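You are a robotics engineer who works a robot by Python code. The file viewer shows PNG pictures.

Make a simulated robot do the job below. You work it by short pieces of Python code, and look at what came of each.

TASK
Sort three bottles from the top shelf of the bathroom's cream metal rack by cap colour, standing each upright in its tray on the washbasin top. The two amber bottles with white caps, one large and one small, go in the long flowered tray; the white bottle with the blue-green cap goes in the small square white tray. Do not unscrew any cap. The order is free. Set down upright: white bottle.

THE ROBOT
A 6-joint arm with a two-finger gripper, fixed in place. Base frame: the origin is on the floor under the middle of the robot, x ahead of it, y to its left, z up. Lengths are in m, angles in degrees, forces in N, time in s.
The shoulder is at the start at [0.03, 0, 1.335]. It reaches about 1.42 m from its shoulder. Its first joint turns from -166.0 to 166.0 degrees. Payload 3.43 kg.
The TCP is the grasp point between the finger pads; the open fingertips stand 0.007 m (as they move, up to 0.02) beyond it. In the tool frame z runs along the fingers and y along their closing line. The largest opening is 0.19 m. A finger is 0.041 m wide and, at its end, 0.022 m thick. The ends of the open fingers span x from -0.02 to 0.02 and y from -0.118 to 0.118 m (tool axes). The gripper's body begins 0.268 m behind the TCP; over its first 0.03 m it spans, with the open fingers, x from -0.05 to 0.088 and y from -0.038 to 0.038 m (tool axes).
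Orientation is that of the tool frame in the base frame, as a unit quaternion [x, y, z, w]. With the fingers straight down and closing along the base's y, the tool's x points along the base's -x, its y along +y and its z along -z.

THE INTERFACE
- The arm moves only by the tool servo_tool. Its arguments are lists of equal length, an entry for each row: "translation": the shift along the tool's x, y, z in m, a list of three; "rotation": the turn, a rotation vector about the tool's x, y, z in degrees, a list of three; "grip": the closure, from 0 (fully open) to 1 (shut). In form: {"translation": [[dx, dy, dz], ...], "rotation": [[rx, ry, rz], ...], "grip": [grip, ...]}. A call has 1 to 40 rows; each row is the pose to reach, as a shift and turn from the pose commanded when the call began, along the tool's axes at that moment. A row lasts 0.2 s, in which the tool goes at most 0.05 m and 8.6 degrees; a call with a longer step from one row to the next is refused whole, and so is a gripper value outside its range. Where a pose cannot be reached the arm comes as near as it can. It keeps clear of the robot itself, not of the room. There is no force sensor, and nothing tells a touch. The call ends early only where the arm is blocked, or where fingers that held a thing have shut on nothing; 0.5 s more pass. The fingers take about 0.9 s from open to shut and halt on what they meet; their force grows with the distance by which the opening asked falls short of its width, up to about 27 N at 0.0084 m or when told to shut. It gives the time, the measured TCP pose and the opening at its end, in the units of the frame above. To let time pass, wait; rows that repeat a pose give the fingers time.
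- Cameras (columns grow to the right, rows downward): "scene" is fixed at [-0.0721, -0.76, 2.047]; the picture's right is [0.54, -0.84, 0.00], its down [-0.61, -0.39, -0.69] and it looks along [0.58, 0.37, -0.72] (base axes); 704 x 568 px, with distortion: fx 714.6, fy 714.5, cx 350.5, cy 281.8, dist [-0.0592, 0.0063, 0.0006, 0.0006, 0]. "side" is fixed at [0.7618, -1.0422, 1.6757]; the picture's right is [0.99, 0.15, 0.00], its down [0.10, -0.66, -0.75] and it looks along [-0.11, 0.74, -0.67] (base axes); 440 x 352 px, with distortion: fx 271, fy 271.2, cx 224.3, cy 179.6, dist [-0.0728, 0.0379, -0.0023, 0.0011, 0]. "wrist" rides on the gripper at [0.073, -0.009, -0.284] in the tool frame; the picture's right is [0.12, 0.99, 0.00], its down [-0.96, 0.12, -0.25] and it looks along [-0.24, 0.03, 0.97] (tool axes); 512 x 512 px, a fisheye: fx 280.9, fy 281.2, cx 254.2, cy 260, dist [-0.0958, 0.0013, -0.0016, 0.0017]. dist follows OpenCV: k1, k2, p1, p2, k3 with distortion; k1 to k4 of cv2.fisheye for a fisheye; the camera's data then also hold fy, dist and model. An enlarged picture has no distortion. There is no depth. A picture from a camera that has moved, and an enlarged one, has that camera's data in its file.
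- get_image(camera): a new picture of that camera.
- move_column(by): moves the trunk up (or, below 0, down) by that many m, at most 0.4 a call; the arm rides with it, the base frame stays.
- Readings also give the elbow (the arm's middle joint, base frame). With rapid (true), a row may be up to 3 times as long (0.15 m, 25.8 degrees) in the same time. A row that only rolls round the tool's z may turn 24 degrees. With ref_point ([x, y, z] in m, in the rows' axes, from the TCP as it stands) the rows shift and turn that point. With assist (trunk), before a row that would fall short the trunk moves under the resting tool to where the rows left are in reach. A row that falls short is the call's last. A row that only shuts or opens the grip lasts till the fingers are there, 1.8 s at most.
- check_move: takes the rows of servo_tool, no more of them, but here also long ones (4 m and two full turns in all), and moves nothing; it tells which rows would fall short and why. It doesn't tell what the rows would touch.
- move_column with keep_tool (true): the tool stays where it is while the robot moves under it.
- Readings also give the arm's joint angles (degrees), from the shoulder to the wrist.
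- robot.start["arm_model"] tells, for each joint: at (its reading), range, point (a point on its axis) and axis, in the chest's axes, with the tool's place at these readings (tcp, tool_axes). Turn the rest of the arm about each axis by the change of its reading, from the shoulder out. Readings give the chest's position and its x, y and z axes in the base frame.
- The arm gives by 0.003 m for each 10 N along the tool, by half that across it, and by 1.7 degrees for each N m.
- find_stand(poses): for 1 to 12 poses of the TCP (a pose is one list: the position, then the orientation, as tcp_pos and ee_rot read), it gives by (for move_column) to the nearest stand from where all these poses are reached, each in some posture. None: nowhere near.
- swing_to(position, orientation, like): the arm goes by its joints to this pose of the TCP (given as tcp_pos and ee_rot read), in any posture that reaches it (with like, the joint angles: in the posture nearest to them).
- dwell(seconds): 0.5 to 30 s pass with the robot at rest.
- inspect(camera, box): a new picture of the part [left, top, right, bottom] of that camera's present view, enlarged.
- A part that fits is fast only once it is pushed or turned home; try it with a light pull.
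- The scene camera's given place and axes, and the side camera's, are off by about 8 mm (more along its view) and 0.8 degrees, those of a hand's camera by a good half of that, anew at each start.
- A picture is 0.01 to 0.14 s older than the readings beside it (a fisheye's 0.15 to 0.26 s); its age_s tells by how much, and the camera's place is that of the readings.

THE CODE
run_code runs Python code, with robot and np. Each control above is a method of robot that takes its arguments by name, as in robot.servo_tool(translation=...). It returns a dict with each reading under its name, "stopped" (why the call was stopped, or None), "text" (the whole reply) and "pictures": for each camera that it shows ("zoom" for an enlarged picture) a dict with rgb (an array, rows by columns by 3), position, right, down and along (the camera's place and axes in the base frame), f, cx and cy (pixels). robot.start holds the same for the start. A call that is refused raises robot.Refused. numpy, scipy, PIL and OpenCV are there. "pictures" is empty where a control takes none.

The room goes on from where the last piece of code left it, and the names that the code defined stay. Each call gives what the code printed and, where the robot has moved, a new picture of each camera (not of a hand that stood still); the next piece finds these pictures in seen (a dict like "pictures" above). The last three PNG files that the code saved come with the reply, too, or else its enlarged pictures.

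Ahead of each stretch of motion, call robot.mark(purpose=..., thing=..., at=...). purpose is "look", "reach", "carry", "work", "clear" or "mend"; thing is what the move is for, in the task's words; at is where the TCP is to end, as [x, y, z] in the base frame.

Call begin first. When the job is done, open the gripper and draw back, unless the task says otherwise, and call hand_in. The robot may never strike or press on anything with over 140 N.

Request:
begin()

```text
The code runs in /workdir/runs/start0.
time: 0.0
tcp_pos: [0.6594, -0.1009, 1.4017]
ee_rot: [0.0, 1.0, 0.0, 0.0]
width: 0.19
joint angles: [9.1, 16.7, 0.0, 85.8, 0.0, 77.5, -9.1]
elbow: [0.2324, -0.0322, 1.868]
trunk travel left (down, up): [-0.312, 0.128]
chest position: [0.0015, 0.0, 1.3333]
chest axes: [[1.0, -0.0001, -0.0007], [0.0001, 1.0, 0.0], [0.0007, 0.0, 1.0]]
at 0 s; pictures: scene, wrist, side
```

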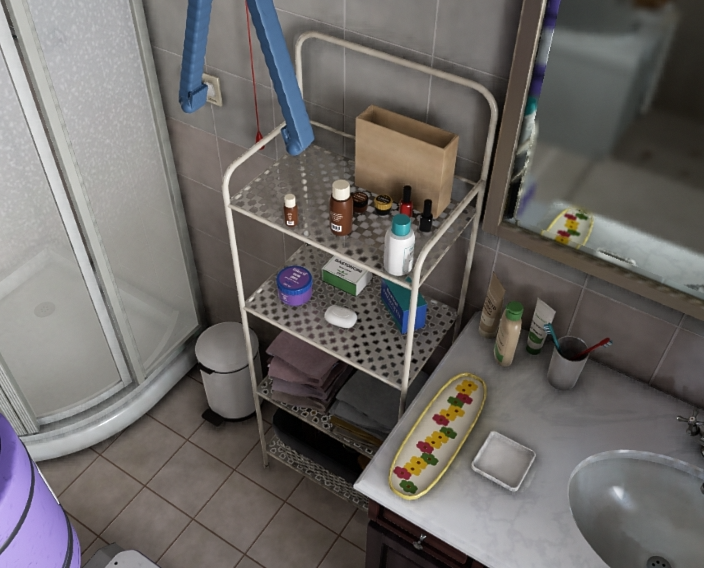

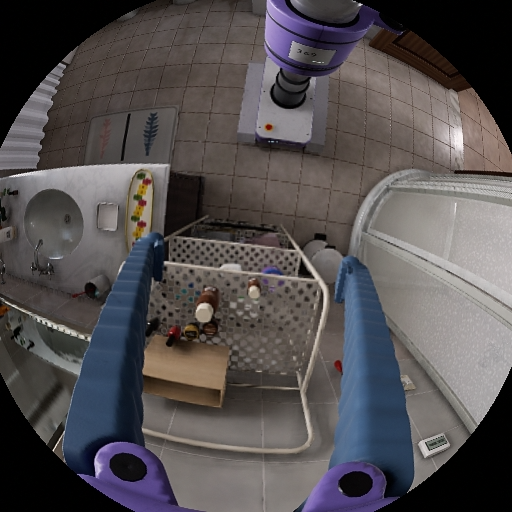

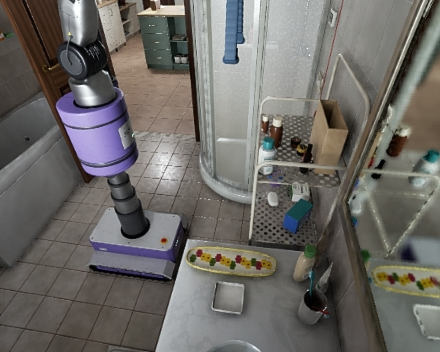

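```python
import json
print({k:v for k,v in robot.start.items() if k!='pictures'})
for k,p in robot.start['pictures'].items():
    print(k,{a:b for a,b in p.items() if a!='rgb'})
Z={}
Z['s1']=robot.inspect(camera='scene',box=[265,140,445,290])['pictures']['zoom']
Z['d1']=robot.inspect(camera='side',box=[240,90,340,190])['pictures']['zoom']
Z['w1']=robot.inspect(camera='wrist',box=[110,230,290,410])['pictures']['zoom']
for k,p in Z.items():
    print(k,p['rgb'].shape,{a:b for a,b in p.items() if a!='rgb'})
```

```text
{'stopped': None, 'text': 'time: 0.0\ntcp_pos: [0.6594, -0.1009, 1.4017]\nee_rot: [0.0, 1.0, 0.0, 0.0]\nwidth: 0.19\njoint angles: [9.1, 16.7, 0.0, 85.8, 0.0, 77.5, -9.1]\nelbow: [0.2324, -0.0322, 1.868]\ntrunk travel left (down, up): [-0.312, 0.128]\nchest position: [0.0015, 0.0, 1.3333]\nchest axes: [[1.0, -0.0001, -0.0007], [0.0001, 1.0, 0.0], [0.0007, 0.0, 1.0]]', 'time': 0.0, 'tcp_pos': [0.6594, -0.1009, 1.4017], 'ee_rot': [0.0, 1.0, 0.0, 0.0], 'width': 0.19, 'joint angles': [9.1, 16.7, 0.0, 85.8, 0.0, 77.5, -9.1], 'elbow': [0.2324, -0.0322, 1.868], 'trunk travel left (down, up)': [-0.312, 0.128], 'chest position': [0.0015, 0.0, 1.3333], 'chest axes': [[1.0, -0.0001, -0.0007], [0.0001, 1.0, 0.0], [0.0007, 0.0, 1.0]], 'arm_model': {'at': [9.06, 16.71, 0.0, 85.83, 0.0, 77.46, -9.06], 'range': [[-164.0, 164.0], [-84.0, 118.0], [0.0, 0.0], [2.0, 147.0], [-164.0, 164.0], [-115.0, 115.0], [-172.0, 172.0]], 'point': [[0.0292, 0.0, -0.1765], [0.0291, 0.0, 0.0015], [0.0775, -0.0077, 0.1653], [0.2331, -0.0326, 0.5347], [0.3754, -0.0553, 0.5488], [0.6573, -0.1002, 0.4855], [0.6573, -0.1002, 0.4155]], 'axis': [[0.0007, 0.0, -1.0], [0.1575, 0.9875, 0.0001], [0.0, 0.0, 0.0], [0.1575, 0.9875, 0.0001], [0.9641, -0.1537, -0.2165], [0.1575, 0.9875, 0.0001], [0.0007, 0.0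, -1.0]], 'slides': [False, False, False, False, False, False, False], 'tcp': [0.6575, -0.1003, 0.0705], 'tool_axes': [[-1.0, 0.0, -0.0007], [0.0, 1.0, 0.0], [0.0007, 0.0, -1.0]]}}
scene {'position': array([-0.0721, -0.76  ,  2.047 ]), 'right': array([ 0.5397, -0.8419,  0.    ]), 'down': array([-0.607 , -0.3891, -0.6929]), 'along': array([ 0.5833,  0.3739, -0.7211]), 'f': 714.6, 'cx': 350.5, 'cy': 281.8, 'fy': 714.5, 'dist': array([-0.0592,  0.0063,  0.0006,  0.0006,  0.    ]), 'model': 'radial', 'age_s': 0.109}
wrist {'position': array([ 0.5854, -0.1095,  1.6862]), 'right': array([-1.183e-01,  9.930e-01,  4.000e-04]), 'down': array([0.9623, 0.1146, 0.2467]), 'along': array([ 0.2449,  0.0296, -0.9691]), 'f': 280.9, 'cx': 254.2, 'cy': 260.0, 'fy': 281.2, 'dist': array([-0.0958,  0.0013, -0.0016,  0.0017]), 'model': 'fisheye', 'age_s': 0.186}
side {'position': array([ 0.7618, -1.0422,  1.6757]), 'right': array([0.9882, 0.153 , 0.    ]), 'down': array([ 0.102 , -0.6588, -0.7453]), 'along': array([-0.114 ,  0.7366, -0.6667]), 'f': 271.0, 'cx': 224.3, 'cy': 179.6, 'fy': 271.2, 'dist': array([-0.0728,  0.0379, -0.0023,  0.0011,  0.    ]), 'model': 'radial', 'age_s': 0.115}
s1 (570, 704, 3) {'position': array([-0.0721, -0.76  ,  2.047 ]), 'right': array([ 0.5397, -0.8419,  0.    ]), 'down': array([-0.607 , -0.3891, -0.6929]), 'along': array([ 0.5833,  0.3739, -0.7211]), 'f': 2704.5, 'cx': 335.0, 'cy': 538.5, 'age_s': 0.109}
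d1 (351, 440, 3) {'position': array([ 0.7618, -1.0422,  1.6757]), 'right': array([0.9882, 0.153 , 0.    ]), 'down': array([ 0.102 , -0.6588, -0.7453]), 'along': array([-0.114 ,  0.7366, -0.6667]), 'f': 937.9, 'cx': -10.5, 'cy': 314.0, 'age_s': 0.115}
w1 (512, 512, 3) {'position': array([ 0.5854, -0.1095,  1.6862]), 'right': array([-1.183e-01,  9.930e-01,  4.000e-04]), 'down': array([0.9623, 0.1146, 0.2467]), 'along': array([ 0.2449,  0.0296, -0.9691]), 'f': 607.0, 'cx': 421.9, 'cy': 73.6, 'age_s': 0.186}
at 0 s; pictures: 002_zoom.png, 003_zoom.png, 004_zoom.png
```

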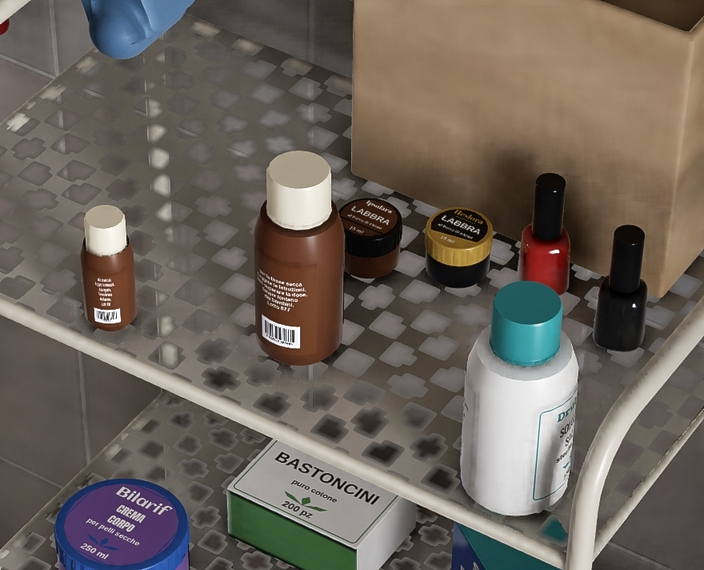

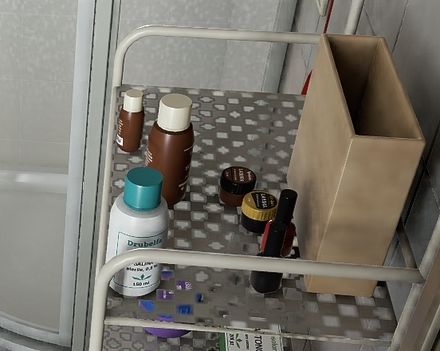

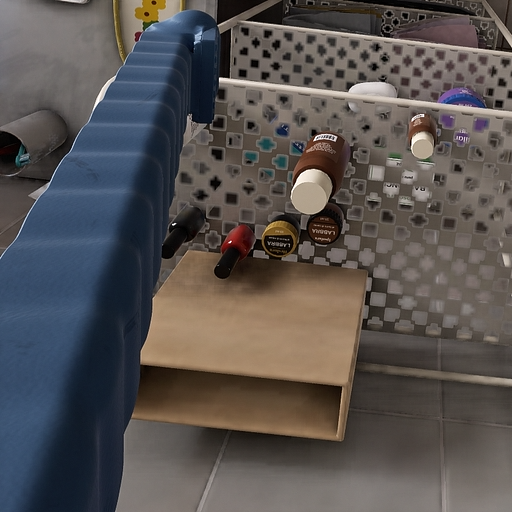

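```python
Z['s2']=robot.inspect(camera='scene',box=[345,355,555,515])['pictures']['zoom']
Z['d2']=robot.inspect(camera='side',box=[175,230,295,325])['pictures']['zoom']
Z['w2']=robot.inspect(camera='wrist',box=[80,155,185,260])['pictures']['zoom']
for k in ['s2','d2','w2']:
    p=Z[k];print(k,p['rgb'].shape,{a:b for a,b in p.items() if a!='rgb'})
```

```text
s2 (570, 704, 3) {'position': array([-0.0721, -0.76  ,  2.047 ]), 'right': array([ 0.5397, -0.8419,  0.    ]), 'down': array([-0.607 , -0.3891, -0.6929]), 'along': array([ 0.5833,  0.3739, -0.7211]), 'f': 2371.0, 'cx': 18.5, 'cy': -227.7, 'age_s': 0.109}
d2 (351, 440, 3) {'position': array([ 0.7618, -1.0422,  1.6757]), 'right': array([0.9882, 0.153 , 0.    ]), 'down': array([ 0.102 , -0.6588, -0.7453]), 'along': array([-0.114 ,  0.7366, -0.6667]), 'f': 965.4, 'cx': 181.2, 'cy': -180.3, 'age_s': 0.115}
w2 (512, 512, 3) {'position': array([ 0.5854, -0.1095,  1.6862]), 'right': array([-1.183e-01,  9.930e-01,  4.000e-04]), 'down': array([0.9623, 0.1146, 0.2467]), 'along': array([ 0.2449,  0.0296, -0.9691]), 'f': 894.5, 'cx': 737.9, 'cy': 478.0, 'age_s': 0.186}
at 0 s; pictures: 005_zoom.png, 006_zoom.png, 007_zoom.png
```

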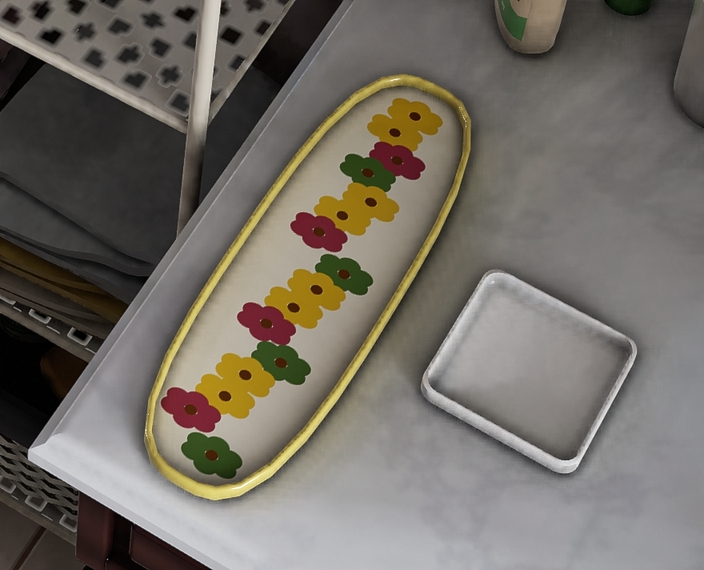

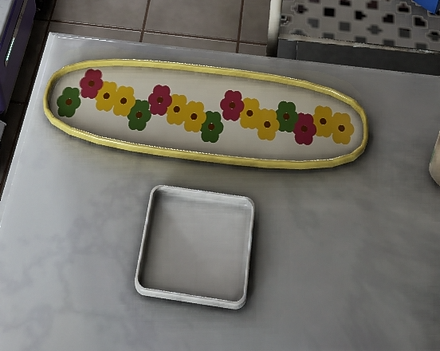

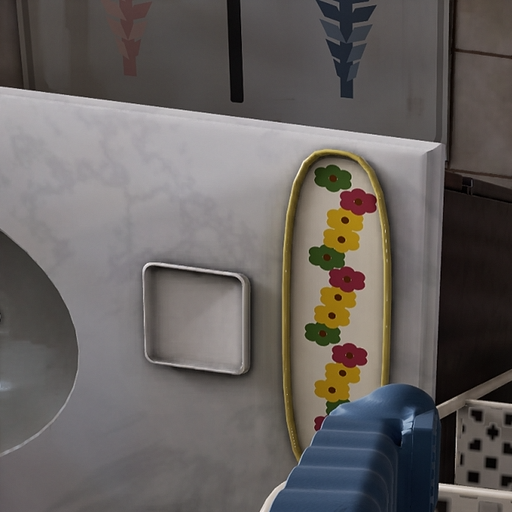

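```python
from scipy.spatial.transform import Rotation as Rot, Slerp
from scipy.optimize import least_squares
from PIL import Image, ImageDraw
import cv2
obs={
'f1':{'s2':(211.5,455),'d2':(69,101.5),'w2':(333,178.5)},
'f2':{'s2':(190.5,409),'d2':(91.5,83),'w2':(358,201.5)},
'f3':{'s2':(224.5,396),'d2':(108,96.5),'w2':(344.5,220)},
'f4':{'s2':(245,375),'d2':(123,101),'w2':(341.5,239)},
'f5':{'s2':(280.5,363),'d2':(139,115),'w2':(327,258)},
'f6':{'s2':(266,323),'d2':(160,100),'w2':(347,279)},
'f7':{'s2':(293.5,307.5),'d2':(177,109.5),'w2':(337.5,297.5)},
'f8':{'s2':(316.5,289.5),'d2':(194,116.5),'w2':(332,316)},
'f9':{'s2':(344,274),'d2':(211,126.5),'w2':(322.5,334)},
'f10':{'s2':(318.5,231.5),'d2':(232,105),'w2':(350,355)},
'f11':{'s2':(342.5,215.5),'d2':(249.5,113.5),'w2':(342.5,373)},
'f12':{'s2':(371,202),'d2':(266.5,124.5),'w2':(331.5,390)},
'f13':{'s2':(367.5,173),'d2':(287,116)},
'f14':{'s2':(397,160.5),'d2':(304,128.5)},
'f15':{'s2':(395,132.5),'d2':(325,121.5)},
'f16':{'s2':(415,116.5),'d2':(341.5,128)},
'L':{'s1':(298.5,171),'d1':(175.5,101),'w1':(311,195)},
'S':{'s1':(104.5,216),'d1':(133,93.5),'w1':(422,148)},
'W':{'s1':(527,303),'d1':(144,176)},
'ly':{'s1':(459,224),'d1':(260,200),'w1':(279,241)},
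'lb':{'s1':(370,214),'d1':(238,175),'w1':(323,229)},
'nr':{'s1':(550,180),'d1':(288,192.5),'w1':(221,273)},
}
def camR(p): return np.stack([p['right'],p['down'],p['along']],1)
CI={'s':0,'d':1,'w':2}
def cam(k,corr):
    p=Z[k]; c=corr[CI[k[0]]]; R=camR(p)
    return p['position']+R@c[:3], R@Rot.from_rotvec(c[3:]).as_matrix()
def proj(k,X,corr):
    p=Z[k]; o,R=cam(k,corr); v=(np.asarray(X)-o)@R
    return np.stack([p['f']*v[...,0]/v[...,2]+p['cx'],p['f']*v[...,1]/v[...,2]+p['cy']],-1)
def ray(k,uv,corr):
    p=Z[k]; o,R=cam(k,corr); d=R@np.array([(uv[0]-p['cx'])/p['f'],(uv[1]-p['cy'])/p['f'],1]); return o,d/np.linalg.norm(d)
def tri(ob,corr):
    A=np.zeros((3,3));b=np.zeros(3)
    for k,uv in ob.items():
        o,d=ray(k,uv,corr);M=np.eye(3)-np.outer(d,d);A+=M;b+=M@o
    return np.linalg.solve(A,b)
def onz(k,uv,z,corr):
    o,d=ray(k,uv,corr); return o+d*(z-o[2])/d[2]
def ba(obs,known={}):
    c0=np.zeros((3,6)); names=[n for n in obs if n not in known]
    X0=np.array([tri(obs[n],c0) for n in names])
    sg=np.array([[.004,.004,.007]+[np.radians(.46)]*3]*2+[[.0025,.0025,.004]+[np.radians(.28)]*3])
    def res(x):
        c=x[:18].reshape(3,6);X=dict(zip(names,x[18:].reshape(-1,3)));X.update(known);r=list((c/sg).ravel())
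        for n in obs:
            for k,uv in obs[n].items(): r+=list((proj(k,X[n],c)-uv)/0.8)
        return np.array(r)
    s=least_squares(res,np.r_[c0.ravel(),X0.ravel()],x_scale=0.003)
    cov=np.linalg.inv(s.jac.T@s.jac);sd=np.sqrt(np.diag(cov))[18:].reshape(-1,3)
    c=s.x[:18].reshape(3,6);X=dict(zip(names,s.x[18:].reshape(-1,3)))
    for i,n in enumerate(names): print(n,X[n].round(4),'sd',sd[i].round(4),{k:(proj(k,X[n],c)-uv).round(1).tolist() for k,uv in obs[n].items()})
    print(c[:,:3].round(4),np.degrees(c[:,3:]).round(2))
    return c,X
np.set_printoptions(suppress=True,linewidth=200)
corr,X=ba(obs)
```

```text
f1 [ 0.5649 -0.5044  0.7846] sd [0.004  0.0041 0.0071] {'s2': [-0.0, 0.0], 'd2': [0.3, 0.0], 'w2': [-0.1, -0.2]}
f2 [ 0.5835 -0.4798  0.7855] sd [0.004  0.0041 0.0071] {'s2': [0.0, 0.1], 'd2': [0.1, -0.1], 'w2': [0.0, -0.0]}
f3 [ 0.6026 -0.4924  0.7842] sd [0.004  0.0041 0.0071] {'s2': [0.6, 0.1], 'd2': [-0.9, -0.4], 'w2': [0.7, 0.4]}
f4 [ 0.6207 -0.4957  0.7848] sd [0.0041 0.0041 0.0072] {'s2': [-0.1, 0.4], 'd2': [0.5, -0.4], 'w2': [-0.3, 0.1]}
f5 [ 0.64   -0.5096  0.7842] sd [0.0041 0.0041 0.0072] {'s2': [0.1, 0.0], 'd2': [0.5, -0.1], 'w2': [0.1, -0.5]}
f6 [ 0.6585 -0.4895  0.7851] sd [0.0041 0.0041 0.0072] {'s2': [0.1, 0.3], 'd2': [0.2, -0.4], 'w2': [-0.0, 0.2]}
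f7 [ 0.6774 -0.4984  0.785 ] sd [0.0042 0.0041 0.0072] {'s2': [0.2, 0.0], 'd2': [-0.1, -0.2], 'w2': [0.2, -0.0]}
f8 [ 0.6962 -0.5041  0.7848] sd [0.0042 0.0041 0.0073] {'s2': [-0.1, 0.0], 'd2': [0.2, 0.0], 'w2': [-0.1, -0.1]}
f9 [ 0.715  -0.5132  0.7852] sd [0.0043 0.0041 0.0073] {'s2': [-0.1, 0.0], 'd2': [0.4, 0.0], 'w2': [-0.1, -0.3]}
f10 [ 0.7334 -0.4857  0.7854] sd [0.0043 0.0041 0.0073] {'s2': [-0.3, 0.2], 'd2': [0.0, -0.0], 'w2': [-0.4, 0.4]}
f11 [ 0.7524 -0.4929  0.7852] sd [0.0044 0.0041 0.0074] {'s2': [-0.1, 0.1], 'd2': [0.1, -0.1], 'w2': [-0.2, 0.2]}
f12 [ 0.7708 -0.5035  0.7858] sd [0.0044 0.0042 0.0074] {'s2': [-0.1, 0.1], 'd2': [0.3, -0.0], 'w2': [-0.2, -0.1]}
f13 [ 0.7903 -0.4912  0.7848] sd [0.0045 0.0042 0.0075] {'s2': [-0.2, -0.5], 'd2': [-0.5, 0.7]}
f14 [ 0.8085 -0.5031  0.7857] sd [0.0045 0.0042 0.0075] {'s2': [-0.1, -0.2], 'd2': [-0.2, 0.2]}
f15 [ 0.8292 -0.4916  0.7835] sd [0.0046 0.0042 0.0076] {'s2': [-0.2, -0.6], 'd2': [-0.6, 0.8]}
f16 [ 0.8461 -0.4974  0.7856] sd [0.0047 0.0042 0.0076] {'s2': [-0.1, -0.3], 'd2': [-0.3, 0.4]}
L [ 0.8259 -0.1768  1.2063] sd [0.0037 0.0032 0.005 ] {'s1': [-0.6, -0.1], 'd1': [-0.5, 0.8], 'w1': [-0.7, 0.9]}
S [ 0.7863 -0.0842  1.1631] sd [0.0038 0.0035 0.0055] {'s1': [0.4, -0.2], 'd1': [0.3, -0.0], 'w1': [0.5, -0.9]}
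W [ 0.7967 -0.3248  1.2113] sd [0.0034 0.003  0.0047] {'s1': [-0.0, -0.2], 'd1': [-0.2, 0.3]}
ly [ 0.9221 -0.2169  1.1244] sd [0.0042 0.0034 0.0056] {'s1': [-0.1, 0.6], 'd1': [0.2, -0.6], 'w1': [-0.2, 0.7]}
lb [ 0.9026 -0.1728  1.1246] sd [0.0042 0.0035 0.0057] {'s1': [-0.0, 0.7], 'd1': [0.3, -0.9], 'w1': [-0.1, 0.5]}
nr [ 0.9371 -0.2618  1.1646] sd [0.0041 0.0033 0.0052] {'s1': [0.8, -0.6], 'd1': [-0.2, -0.1], 'w1': [1.0, -1.2]}
[[ 0.0044 -0.0005  0.0012]
 [-0.0024  0.0008  0.0035]
 [ 0.0014  0.0001 -0.0013]] [[ 0.25  0.39 -0.43]
 [ 0.21  0.57  0.64]
 [ 0.05 -0.11 -0.17]]
at 0 s; pictures: none, as the robot has not moved
```

```python
Z['sS']=robot.inspect(camera='scene',box=[250,165,368,260])['pictures']['zoom']
Z['sW']=robot.inspect(camera='scene',box=[345,198,463,293])['pictures']['zoom']
Z['dB']=robot.inspect(camera='side',box=[240,110,313,176])['pictures']['zoom']
for k in ['sS','sW','dB']:
    p=Z[k];print(k,p['rgb'].shape,p['f'],p['cx'],p['cy'])
```

```text
sS (570, 704, 3) 4252.4 599.7 698.4
sW (570, 704, 3) 4252.4 32.8 501.3
dB (351, 440, 3) 1429.0 -57.3 369.4
at 0 s; pictures: 008_zoom.png, 009_zoom.png, 010_zoom.png
```

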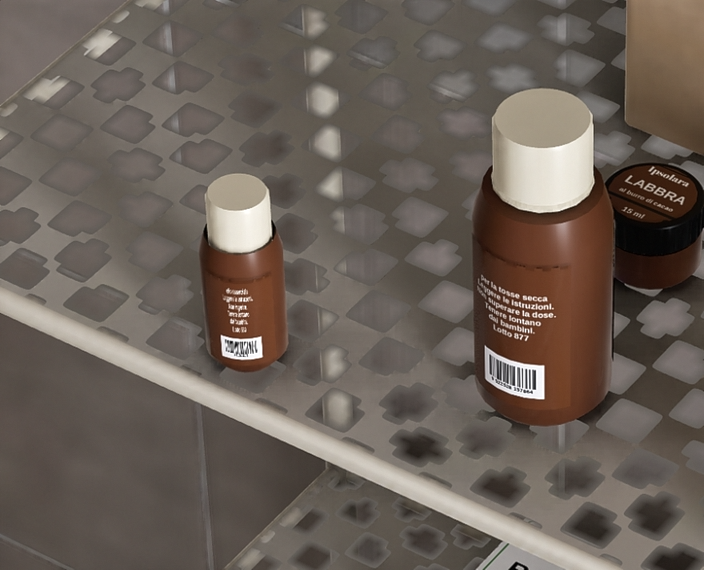

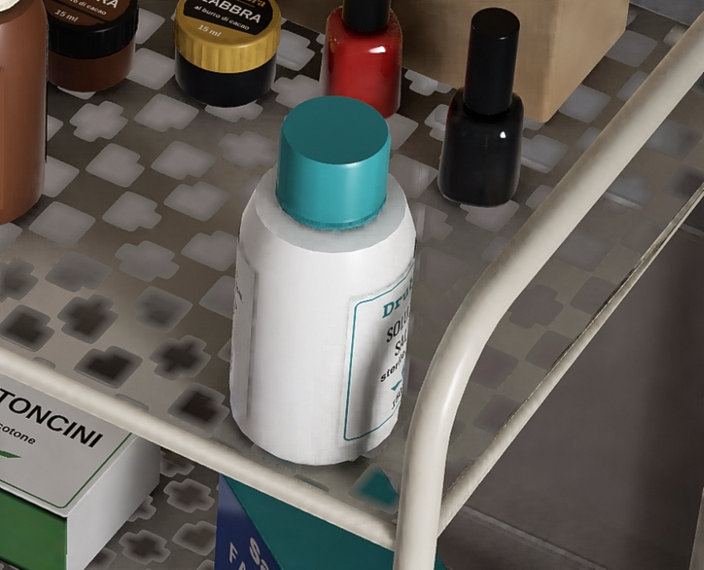

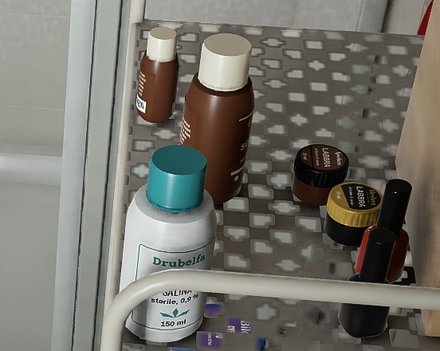

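```python
obs['L'].update({'sS':(543.5,118.5),'dB':(226,45.5)})
obs['S'].update({'sS':(237.5,192),'dB':(162,34)})
obs['W'].update({'sW':(335,130.5),'dB':(178.5,160)})
corr,X=ba(obs)
def circ(c,r,z,n=60):
    a=np.linspace(0,2*np.pi,n);return np.c_[c[0]+r*np.cos(a),c[1]+r*np.sin(a),np.full(n,z)]
def overlay(k,curves,fn,scale=1.5):
    im=Image.fromarray(Z[k]['rgb']);im=im.resize((int(im.width*scale),int(im.height*scale)),Image.LANCZOS);d=ImageDraw.Draw(im)
    for cv in curves:
        uv=(proj(k,cv,corr)+.5)*scale-.5;d.line([tuple(u) for u in uv],fill=(0,255,0),width=1)
    im.save(fn)
def depth(k,P):
    o,R=cam(k,corr);return (P-o)@R[:,2]
for n,k,capw,bodyw,bot in [('S','sS',64,84,(249,372)),('L','sS',102,139,(542,425)),('W','sW',111,179,(314,465))]:
    rc=capw*depth(k,X[n])/Z[k]['f']/2; rb=bodyw*depth(k,X[n]-[0,0,(X[n][2]-1.1)*.6])/Z[k]['f']/2
    o,d=ray(k,bot,corr); h=d[:2]/np.linalg.norm(d[:2])
    t=((X[n][:2]-o[:2])@h-rb*.93)/np.linalg.norm(d[:2]);print(n,rc*2,rb*2,o+t*d)
zs=1.098
cv=[]
for n,rc,rb in [('S',.0105,.014),('L',.0163,.023),('W',.0167,.028)]:
    cv+=[circ(X[n],rc,X[n][2]),circ(X[n],rb,zs)]
for k in ['sS','sW','dB']: overlay(k,cv,k+'.png',1.5 if k[0]=='s' else 2.4)
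# square tray rim corners
for ob in [{'s2':(492,271),'d2':(253,199),'w2':(246,372)},{'s2':(635,347),'d2':(243,303),'w2':(148,361)},{'s2':(571,466),'d2':(137,289),'w2':(145,264)},{'s2':(424,384),'d2':(155,187),'w2':(245,276)}]:
    P=tri(ob,corr);print('sq',P,[(proj(k,P,corr)-uv).round(1) for k,uv in ob.items()])
print('bag',tri({'s1':(690,33),'d1':(354,138)},corr),tri({'w1':(346,386),'d1':(323,35)},corr))
print('post',tri({'s1':(580,562),'d1':(97,318)},corr))
print('counter corner',tri({'s2':(57,434),'d2':(57,40),'w2':(428,155)},corr))
```

```text
f1 [ 0.5648 -0.5046  0.7842] sd [0.004  0.0041 0.0067] {'s2': [-0.0, 0.0], 'd2': [0.3, -0.0], 'w2': [-0.1, -0.2]}
f2 [ 0.5834 -0.4799  0.785 ] sd [0.004  0.0041 0.0068] {'s2': [0.1, 0.1], 'd2': [0.1, -0.2], 'w2': [0.0, 0.0]}
f3 [ 0.6026 -0.4925  0.7838] sd [0.004  0.0041 0.0068] {'s2': [0.6, 0.1], 'd2': [-0.9, -0.5], 'w2': [0.7, 0.4]}
f4 [ 0.6207 -0.4959  0.7844] sd [0.004  0.0041 0.0068] {'s2': [-0.1, 0.4], 'd2': [0.5, -0.4], 'w2': [-0.3, 0.1]}
f5 [ 0.6399 -0.5097  0.7837] sd [0.004  0.0041 0.0068] {'s2': [0.1, 0.0], 'd2': [0.5, -0.1], 'w2': [0.1, -0.5]}
f6 [ 0.6584 -0.4896  0.7847] sd [0.0041 0.0041 0.0069] {'s2': [0.1, 0.3], 'd2': [0.1, -0.4], 'w2': [-0.0, 0.2]}
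f7 [ 0.6773 -0.4985  0.7845] sd [0.0041 0.0041 0.0069] {'s2': [0.2, 0.0], 'd2': [-0.1, -0.2], 'w2': [0.2, -0.0]}
f8 [ 0.6962 -0.5042  0.7843] sd [0.0042 0.0041 0.0069] {'s2': [-0.1, 0.0], 'd2': [0.2, 0.0], 'w2': [-0.1, -0.1]}
f9 [ 0.715  -0.5133  0.7847] sd [0.0042 0.0041 0.0069] {'s2': [-0.1, 0.0], 'd2': [0.4, 0.0], 'w2': [-0.1, -0.3]}
f10 [ 0.7334 -0.4858  0.7848] sd [0.0042 0.0041 0.007 ] {'s2': [-0.3, 0.2], 'd2': [0.1, -0.0], 'w2': [-0.4, 0.4]}
f11 [ 0.7524 -0.493   0.7846] sd [0.0043 0.0041 0.007 ] {'s2': [-0.2, 0.1], 'd2': [0.1, -0.1], 'w2': [-0.2, 0.2]}
f12 [ 0.7708 -0.5036  0.7853] sd [0.0043 0.0042 0.007 ] {'s2': [-0.2, 0.1], 'd2': [0.3, -0.0], 'w2': [-0.2, -0.1]}
f13 [ 0.7903 -0.4913  0.7844] sd [0.0044 0.0042 0.0071] {'s2': [-0.2, -0.5], 'd2': [-0.5, 0.7]}
f14 [ 0.8085 -0.5032  0.7852] sd [0.0045 0.0042 0.0071] {'s2': [-0.1, -0.2], 'd2': [-0.2, 0.2]}
f15 [ 0.8292 -0.4917  0.7831] sd [0.0046 0.0042 0.0072] {'s2': [-0.2, -0.6], 'd2': [-0.6, 0.8]}
f16 [ 0.8461 -0.4976  0.7851] sd [0.0046 0.0042 0.0072] {'s2': [-0.1, -0.3], 'd2': [-0.3, 0.4]}
L [ 0.8262 -0.177   1.2063] sd [0.0036 0.0031 0.0049] {'s1': [0.3, -0.9], 'd1': [-0.2, 0.5], 'w1': [-1.0, 1.2], 'sS': [-0.7, 0.6], 'dB': [-0.2, 0.2]}
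S [ 0.7865 -0.0839  1.1621] sd [0.0037 0.0034 0.0053] {'s1': [0.3, 0.2], 'd1': [0.4, 0.3], 'w1': [0.8, -1.0], 'sS': [0.2, -0.3], 'dB': [-0.1, -0.2]}
W [ 0.7971 -0.3246  1.2106] sd [0.0033 0.003  0.0045] {'s1': [0.1, -0.3], 'd1': [0.1, 0.5], 'sW': [-0.1, 0.1], 'dB': [-0.2, -0.1]}
ly [ 0.9222 -0.2168  1.1239] sd [0.0041 0.0034 0.0054] {'s1': [-0.1, 0.6], 'd1': [0.2, -0.6], 'w1': [-0.2, 0.6]}
lb [ 0.9027 -0.1727  1.1241] sd [0.0041 0.0034 0.0055] {'s1': [-0.0, 0.7], 'd1': [0.3, -0.9], 'w1': [-0.1, 0.4]}
nr [ 0.9372 -0.2617  1.1641] sd [0.004  0.0033 0.0051] {'s1': [0.9, -0.6], 'd1': [-0.2, -0.1], 'w1': [1.1, -1.4]}
[[ 0.0039 -0.0002  0.0011]
 [-0.0022  0.0008  0.0035]
 [ 0.0012  0.0002 -0.0014]] [[ 0.25  0.41 -0.44]
 [ 0.19  0.56  0.65]
 [ 0.07 -0.08 -0.19]]
S 0.02092717960463876 0.027995473737104603 [ 0.77619373 -0.09188777  1.09488103]
L 0.03232943595647765 0.04555310297988069 [ 0.80845823 -0.18851565  1.09462408]
W 0.033228378702673304 0.0555897311758873 [ 0.77491575 -0.33802893  1.09407133]
sq [ 0.7630235  -0.58814507  0.78958705] [array([-2.8, -0.5]), array([-0.5,  1.1]), array([-1. ,  0.8])]
sq [ 0.76246503 -0.68409772  0.78999474] [array([ 0.4, -0.7]), array([-0.3,  0.3]), array([ 0.3, -0.3])]
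sq [ 0.66804707 -0.68384859  0.78984905] [array([0.5, 1.9]), array([ 0.1, -1.1]), array([-0.1,  0.7])]
sq [ 0.668635   -0.5879795   0.78987661] [array([-2.5,  1.7]), array([-0.2, -0.1]), array([-1.3,  1.5])]
bag [ 0.96721918 -0.31658737  1.25919578] [ 0.96455545 -0.1262445   1.26254603]
post [ 0.76806226 -0.38003743  1.08896266]
counter corner [ 0.53182724 -0.41985768  0.77061375]
at 0 s; pictures: sS.png, sW.png, dB.png
```

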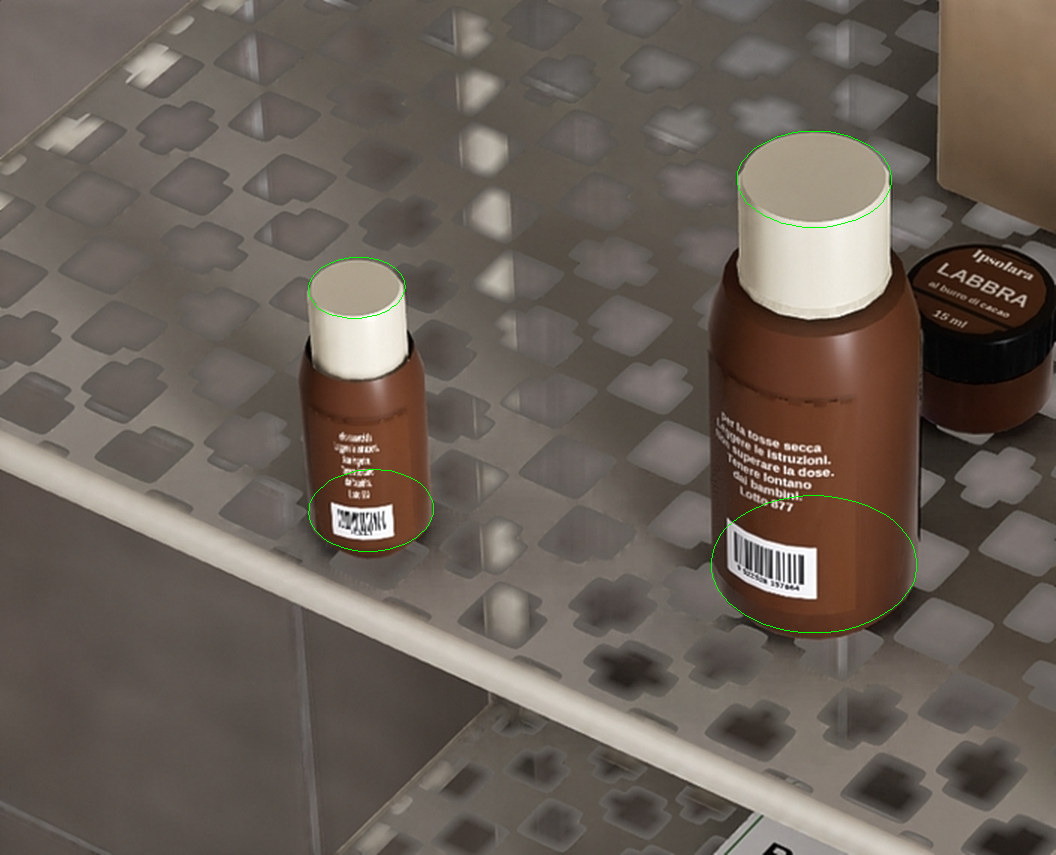

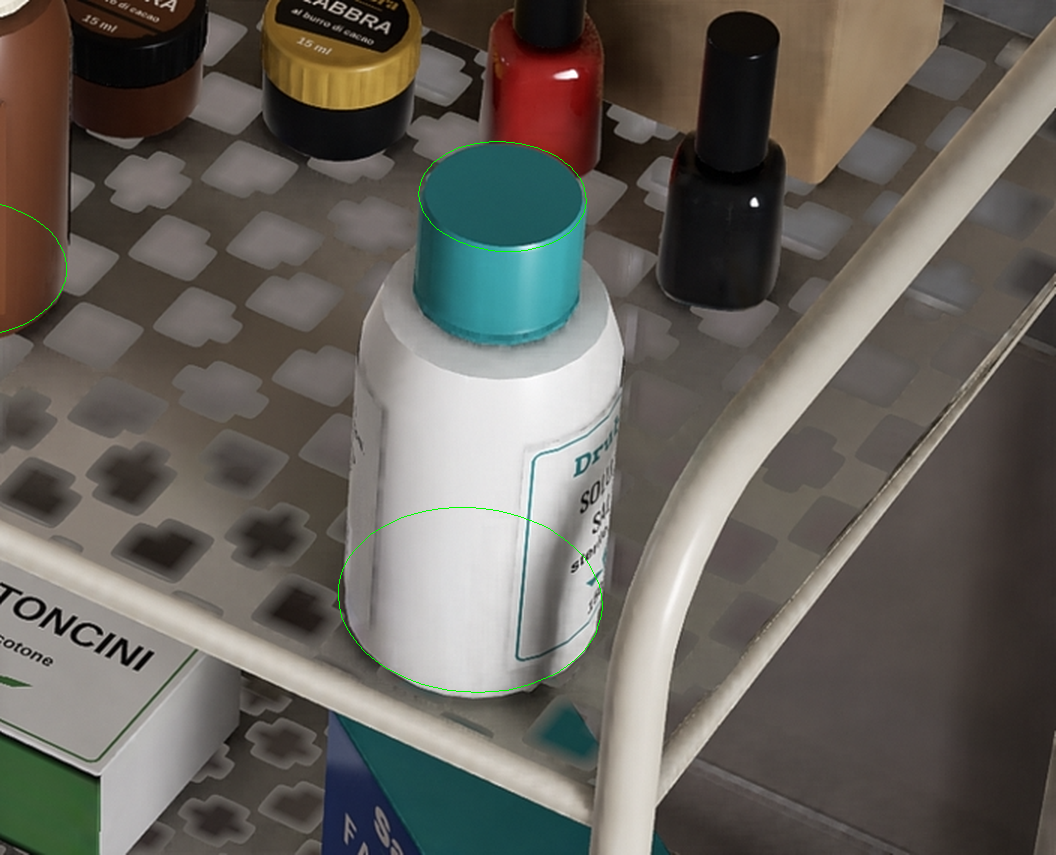

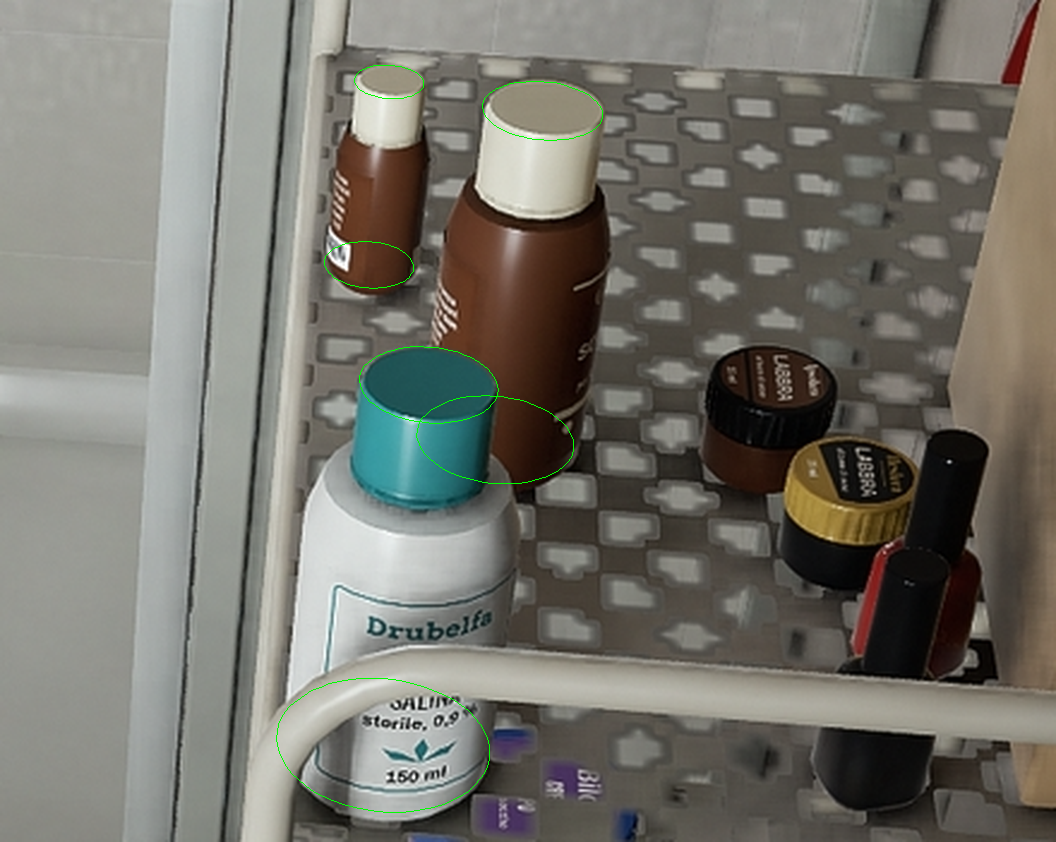

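```python
Z['sG']=robot.inspect(camera='scene',box=[150,0,350,165])['pictures']['zoom']
Z['dG']=robot.inspect(camera='side',box=[190,0,280,72])['pictures']['zoom']
Z['wG']=robot.inspect(camera='wrist',box=[110,150,400,440])['pictures']['zoom']
T=np.array(robot.start['tcp_pos'])
cv=[]
for s in (1,-1):
    cv.append(T+np.array([[-.02,s*.095,-.007],[.02,s*.095,-.007],[.02,s*.118,-.007],[-.02,s*.118,-.007],[-.02,s*.095,-.007]]))
for k in ['sG','dG','wG']: overlay(k,cv,k+'.png',1.5 if k[0]=='s' else 2)
def ony(k,uv,y):
    o,d=ray(k,uv,corr); return o+d*(y-o[1])/d[1]
print(ony('dB',(300,289),-.38),ony('sW',(600,145),-.38),ony('sW',(417,540),-.38),ony('dB',(110,340),-.38))
```

```text
[ 0.87149607 -0.38        1.16618306] [ 0.8695609  -0.38        1.17847724] [ 0.76649808 -0.38        1.09141578] [ 0.76740997 -0.38        1.11597835]
at 0 s; pictures: sG.png, dG.png, wG.png
```

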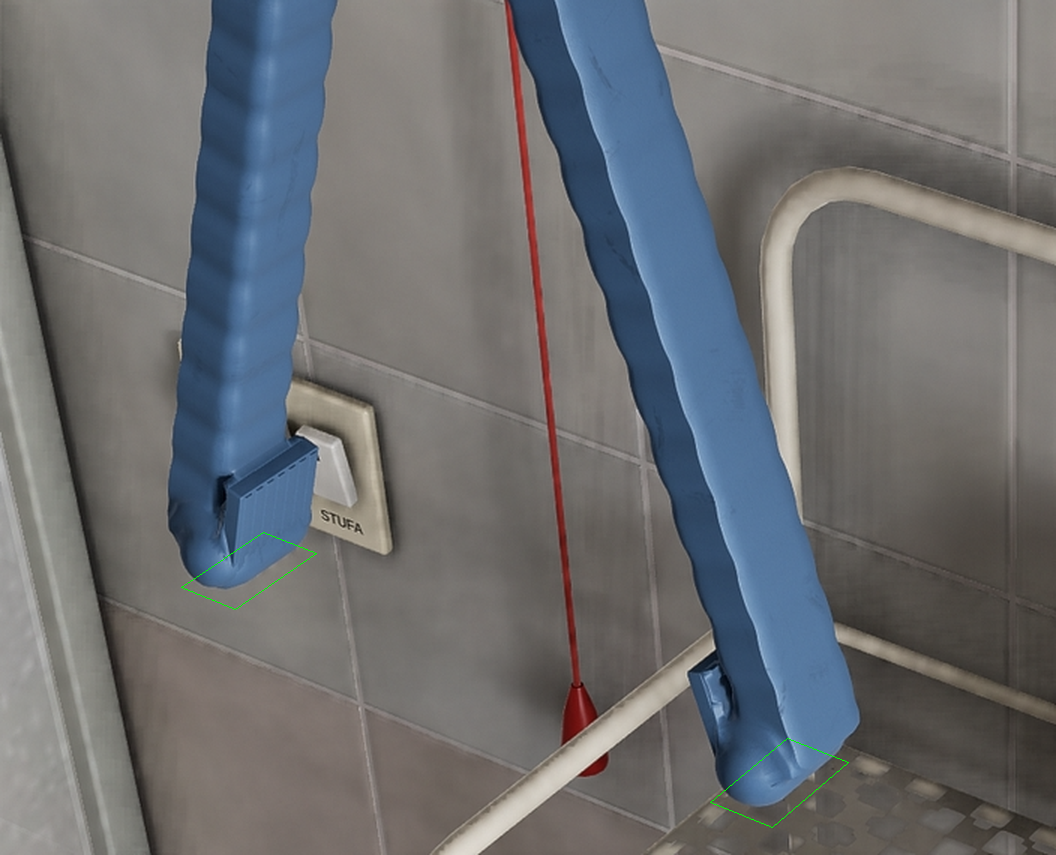

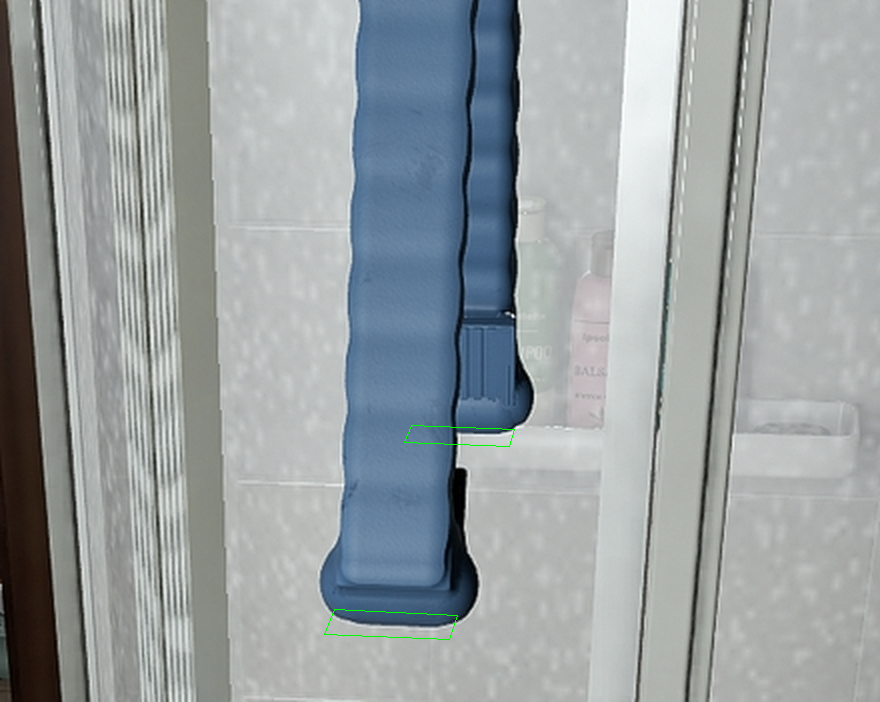

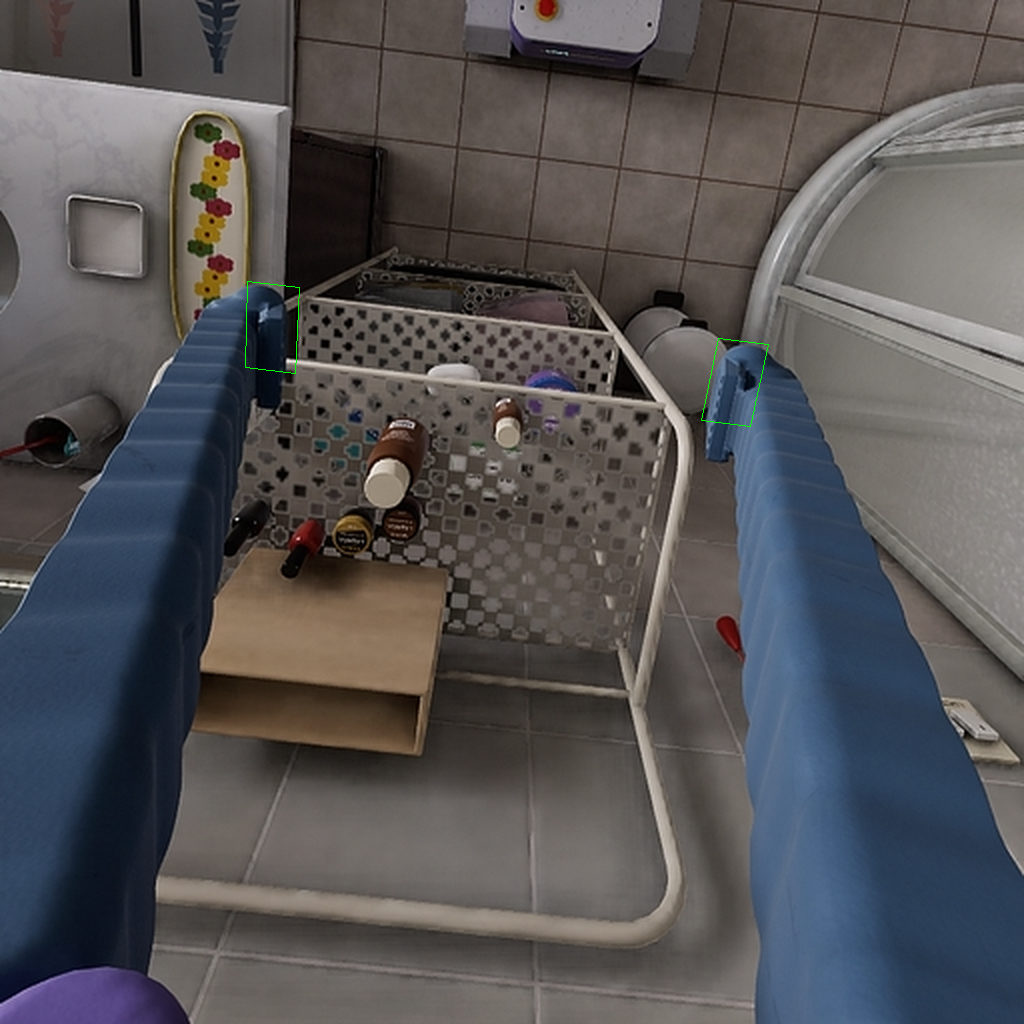

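```python
print('pad top',tri({'sG':(318/1.5,450/1.5),'dG':(515/2,322/2)},corr)-T,'pad bot',tri({'sG':(310/1.5,520/1.5),'dG':(516/2,402/2)},corr)-T)
print('tray rim',tri({'s2':(183,486),'d2':(46,99),'w2':(330,152)},corr),tri({'s2':(437,90),'d2':(366,129)},corr))
R0=Rot.from_quat([0,1,0,0])
def Ry(yaw): return Rot.from_euler('z',yaw,degrees=True)*R0
cmd={'p':np.array(robot.start['tcp_pos']),'R':R0,'g':0.0}
def G(w): return float(np.clip(1-w/0.19,0,1))
def rows(ps,Rs,gs,c=None):
    c=c or cmd;Ri=c['R'].inv()
    return dict(translation=[Ri.apply(p-c['p']).tolist() for p in ps],rotation=[(Ri*R).as_rotvec(degrees=True).tolist() for R in Rs],grip=[float(g) for g in gs])
def sm(u): u=np.clip(u,0,1);return u*u*(3-2*u)
def plan(way,R=None,g=None,blend=.06,vmax=.042,v0=.012,v1=.008,acc=.011,rspan=(0,1),gspan=(0,1),c=None):
    c=c or cmd
    P=[c['p']]+[np.array(w,float) for w in way];pts=[P[0]]
    for i in range(1,len(P)-1):
        a,b,d=P[i-1],P[i],P[i+1];la,ld=np.linalg.norm(a-b),np.linalg.norm(d-b)
        bl=blend[i-1] if hasattr(blend,'__len__') else blend
        A=b+(a-b)/la*min(bl,la*(.95 if i==1 else .5));D=b+(d-b)/ld*min(bl,ld*(.95 if i==len(P)-2 else .5))
        pts+=[(1-t)**2*A+2*t*(1-t)*b+t*t*D for t in np.linspace(0,1,20)]
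    pts=np.array(pts+[P[-1]]);s=np.r_[0,np.cumsum(np.linalg.norm(np.diff(pts,axis=0),axis=1))];L=s[-1]
    R=c['R'] if R is None else R;g=c['g'] if g is None else g
    rv=(c['R'].inv()*R).as_rotvec();ang=np.degrees(np.linalg.norm(rv))
    ss=np.linspace(0,L,1000);fr=lambda x:sm((x/L-rspan[0])/(rspan[1]-rspan[0]))
    v=np.minimum.reduce([np.full(1000,vmax),np.sqrt(v0**2*.25+2*acc*ss),np.sqrt(v1**2*.25+2*acc*.6*(L-ss)),7.8/np.maximum(np.gradient(fr(ss)*ang,ss),1e-6)])
    t=np.r_[0,np.cumsum(np.diff(ss)/(.5*(v[1:]+v[:-1])))];n=int(np.ceil(t[-1]))
    sk=np.interp(np.arange(1,n+1)*t[-1]/n,t,ss)
    ps=np.stack([np.interp(sk,s,pts[:,j]) for j in range(3)],1)
    Rs=[c['R']*Rot.from_rotvec(rv*fr(x)) for x in sk]
    gs=[c['g']+(g-c['g'])*np.clip((x/L-gspan[0])/(gspan[1]-gspan[0]),0,1) for x in sk]
    return ps,Rs,gs
def run(pl):
    ps,Rs,gs=pl
    r=robot.servo_tool(**rows(ps,Rs,gs))
    cmd.update(p=np.array(ps[-1]),R=Rs[-1],g=gs[-1])
    print(len(ps),'rows |',r['text'].replace('\n',' | '),'| stopped',r['stopped'],'| err',(np.array(r['tcp_pos'])-cmd['p']).round(4),(Rot.from_quat(r['ee_rot'])*cmd['R'].inv()).as_rotvec(degrees=True).round(2))
    global last;last=r
    return r
def grip(g): return run(([cmd['p']],[cmd['R']],[g]))
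for yaw in (-90,90):
    tests=[([.7865,-.084,1.128],0),([.70,-.2,1.2],-10),([.645,-.497,.82],-20),([.826,-.177,1.16],0),([.76,-.497,.85],-20)] if yaw==90 else [([.797,-.325,1.28],yaw),([.797,-.325,1.155],yaw),([.715,-.636,1.2],yaw),([.715,-.636,.835],yaw)]
    r=robot.check_move(**rows([np.array(t[0]) for t in tests],[Ry(t[1]) for t in tests],[0]*len(tests)));print(r['text'])
```

```text
pad top [0.02017519 0.08709883 0.03530798] pad bot [0.02102445 0.0963304  0.00627142]
tray rim [ 0.53988931 -0.50422678  0.78584401] [ 0.86936937 -0.50057145  0.79183176]
every row is in reach
every row is in reach
at 0 s; pictures: scene, wrist, side
```

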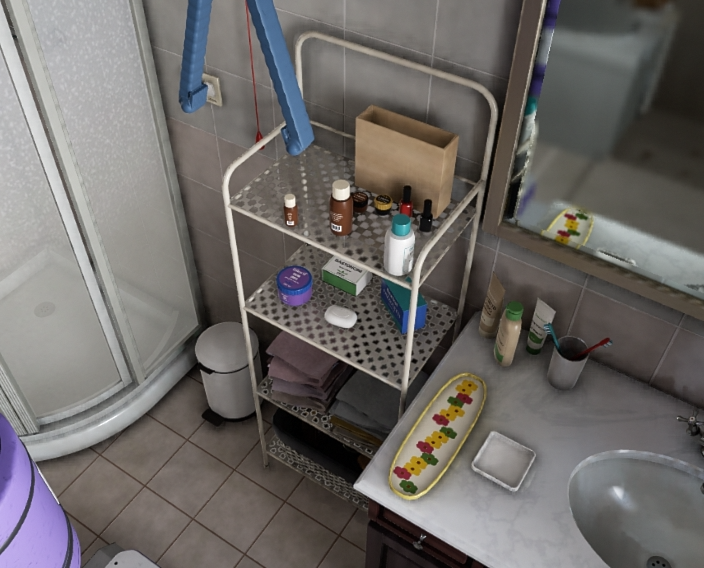

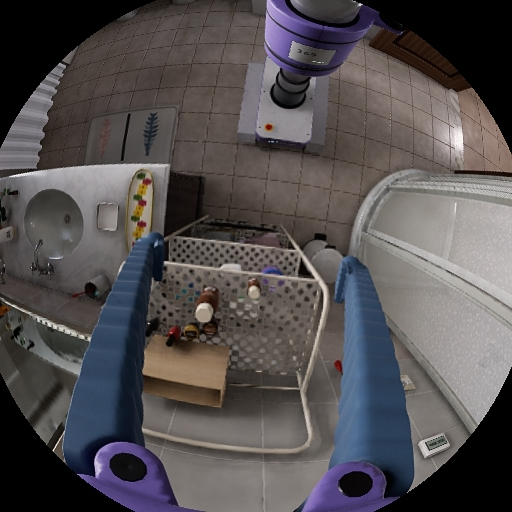

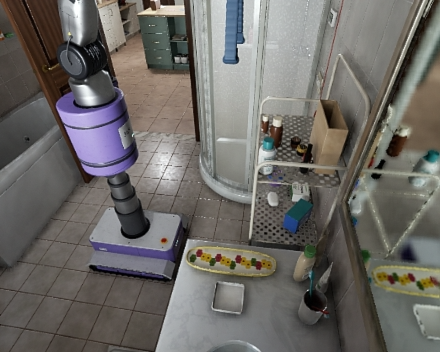

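```python
robot.mark(purpose='reach',thing='small amber bottle',at=[0.787,-0.084,1.126])
r=run(plan([[.787,-.084,1.30],[.787,-.084,1.20]],g=G(.065),blend=.12,gspan=(0,.6)))
Z['sG2']=robot.inspect(camera='scene',box=[230,135,360,240])['pictures']['zoom']
Z['dG2']=robot.inspect(camera='side',box=[232,85,305,145])['pictures']['zoom']
Z['wG2']=robot.inspect(camera='wrist',box=[130,200,310,380])['pictures']['zoom']
```

```text
10 rows | time: 3.2 | tcp_pos: [0.7865, -0.0818, 1.2006] | ee_rot: [0.0, 1.0, -0.001, 0.0] | width: 0.0649 | joint angles: [6.3, 34.4, 0.0, 83.6, -0.1, 62.0, -6.2] | elbow: [0.3886, -0.0412, 1.7804] | joints allow a turn about the tool's z of: [170.0, -160.0] | trunk travel left (down, up): [-0.312, 0.128] | chest position: [0.0016, 0.0, 1.3333] | chest axes: [[1.0, -0.0001, -0.0007], [0.0001, 1.0, 0.0], [0.0007, 0.0, 1.0]] | stopped None | err [-0.0005  0.0022  0.0006] [-0.11  0.    0.  ]
at 3 s; pictures: scene, wrist, side, 018_zoom.png, 019_zoom.png, 020_zoom.png
```

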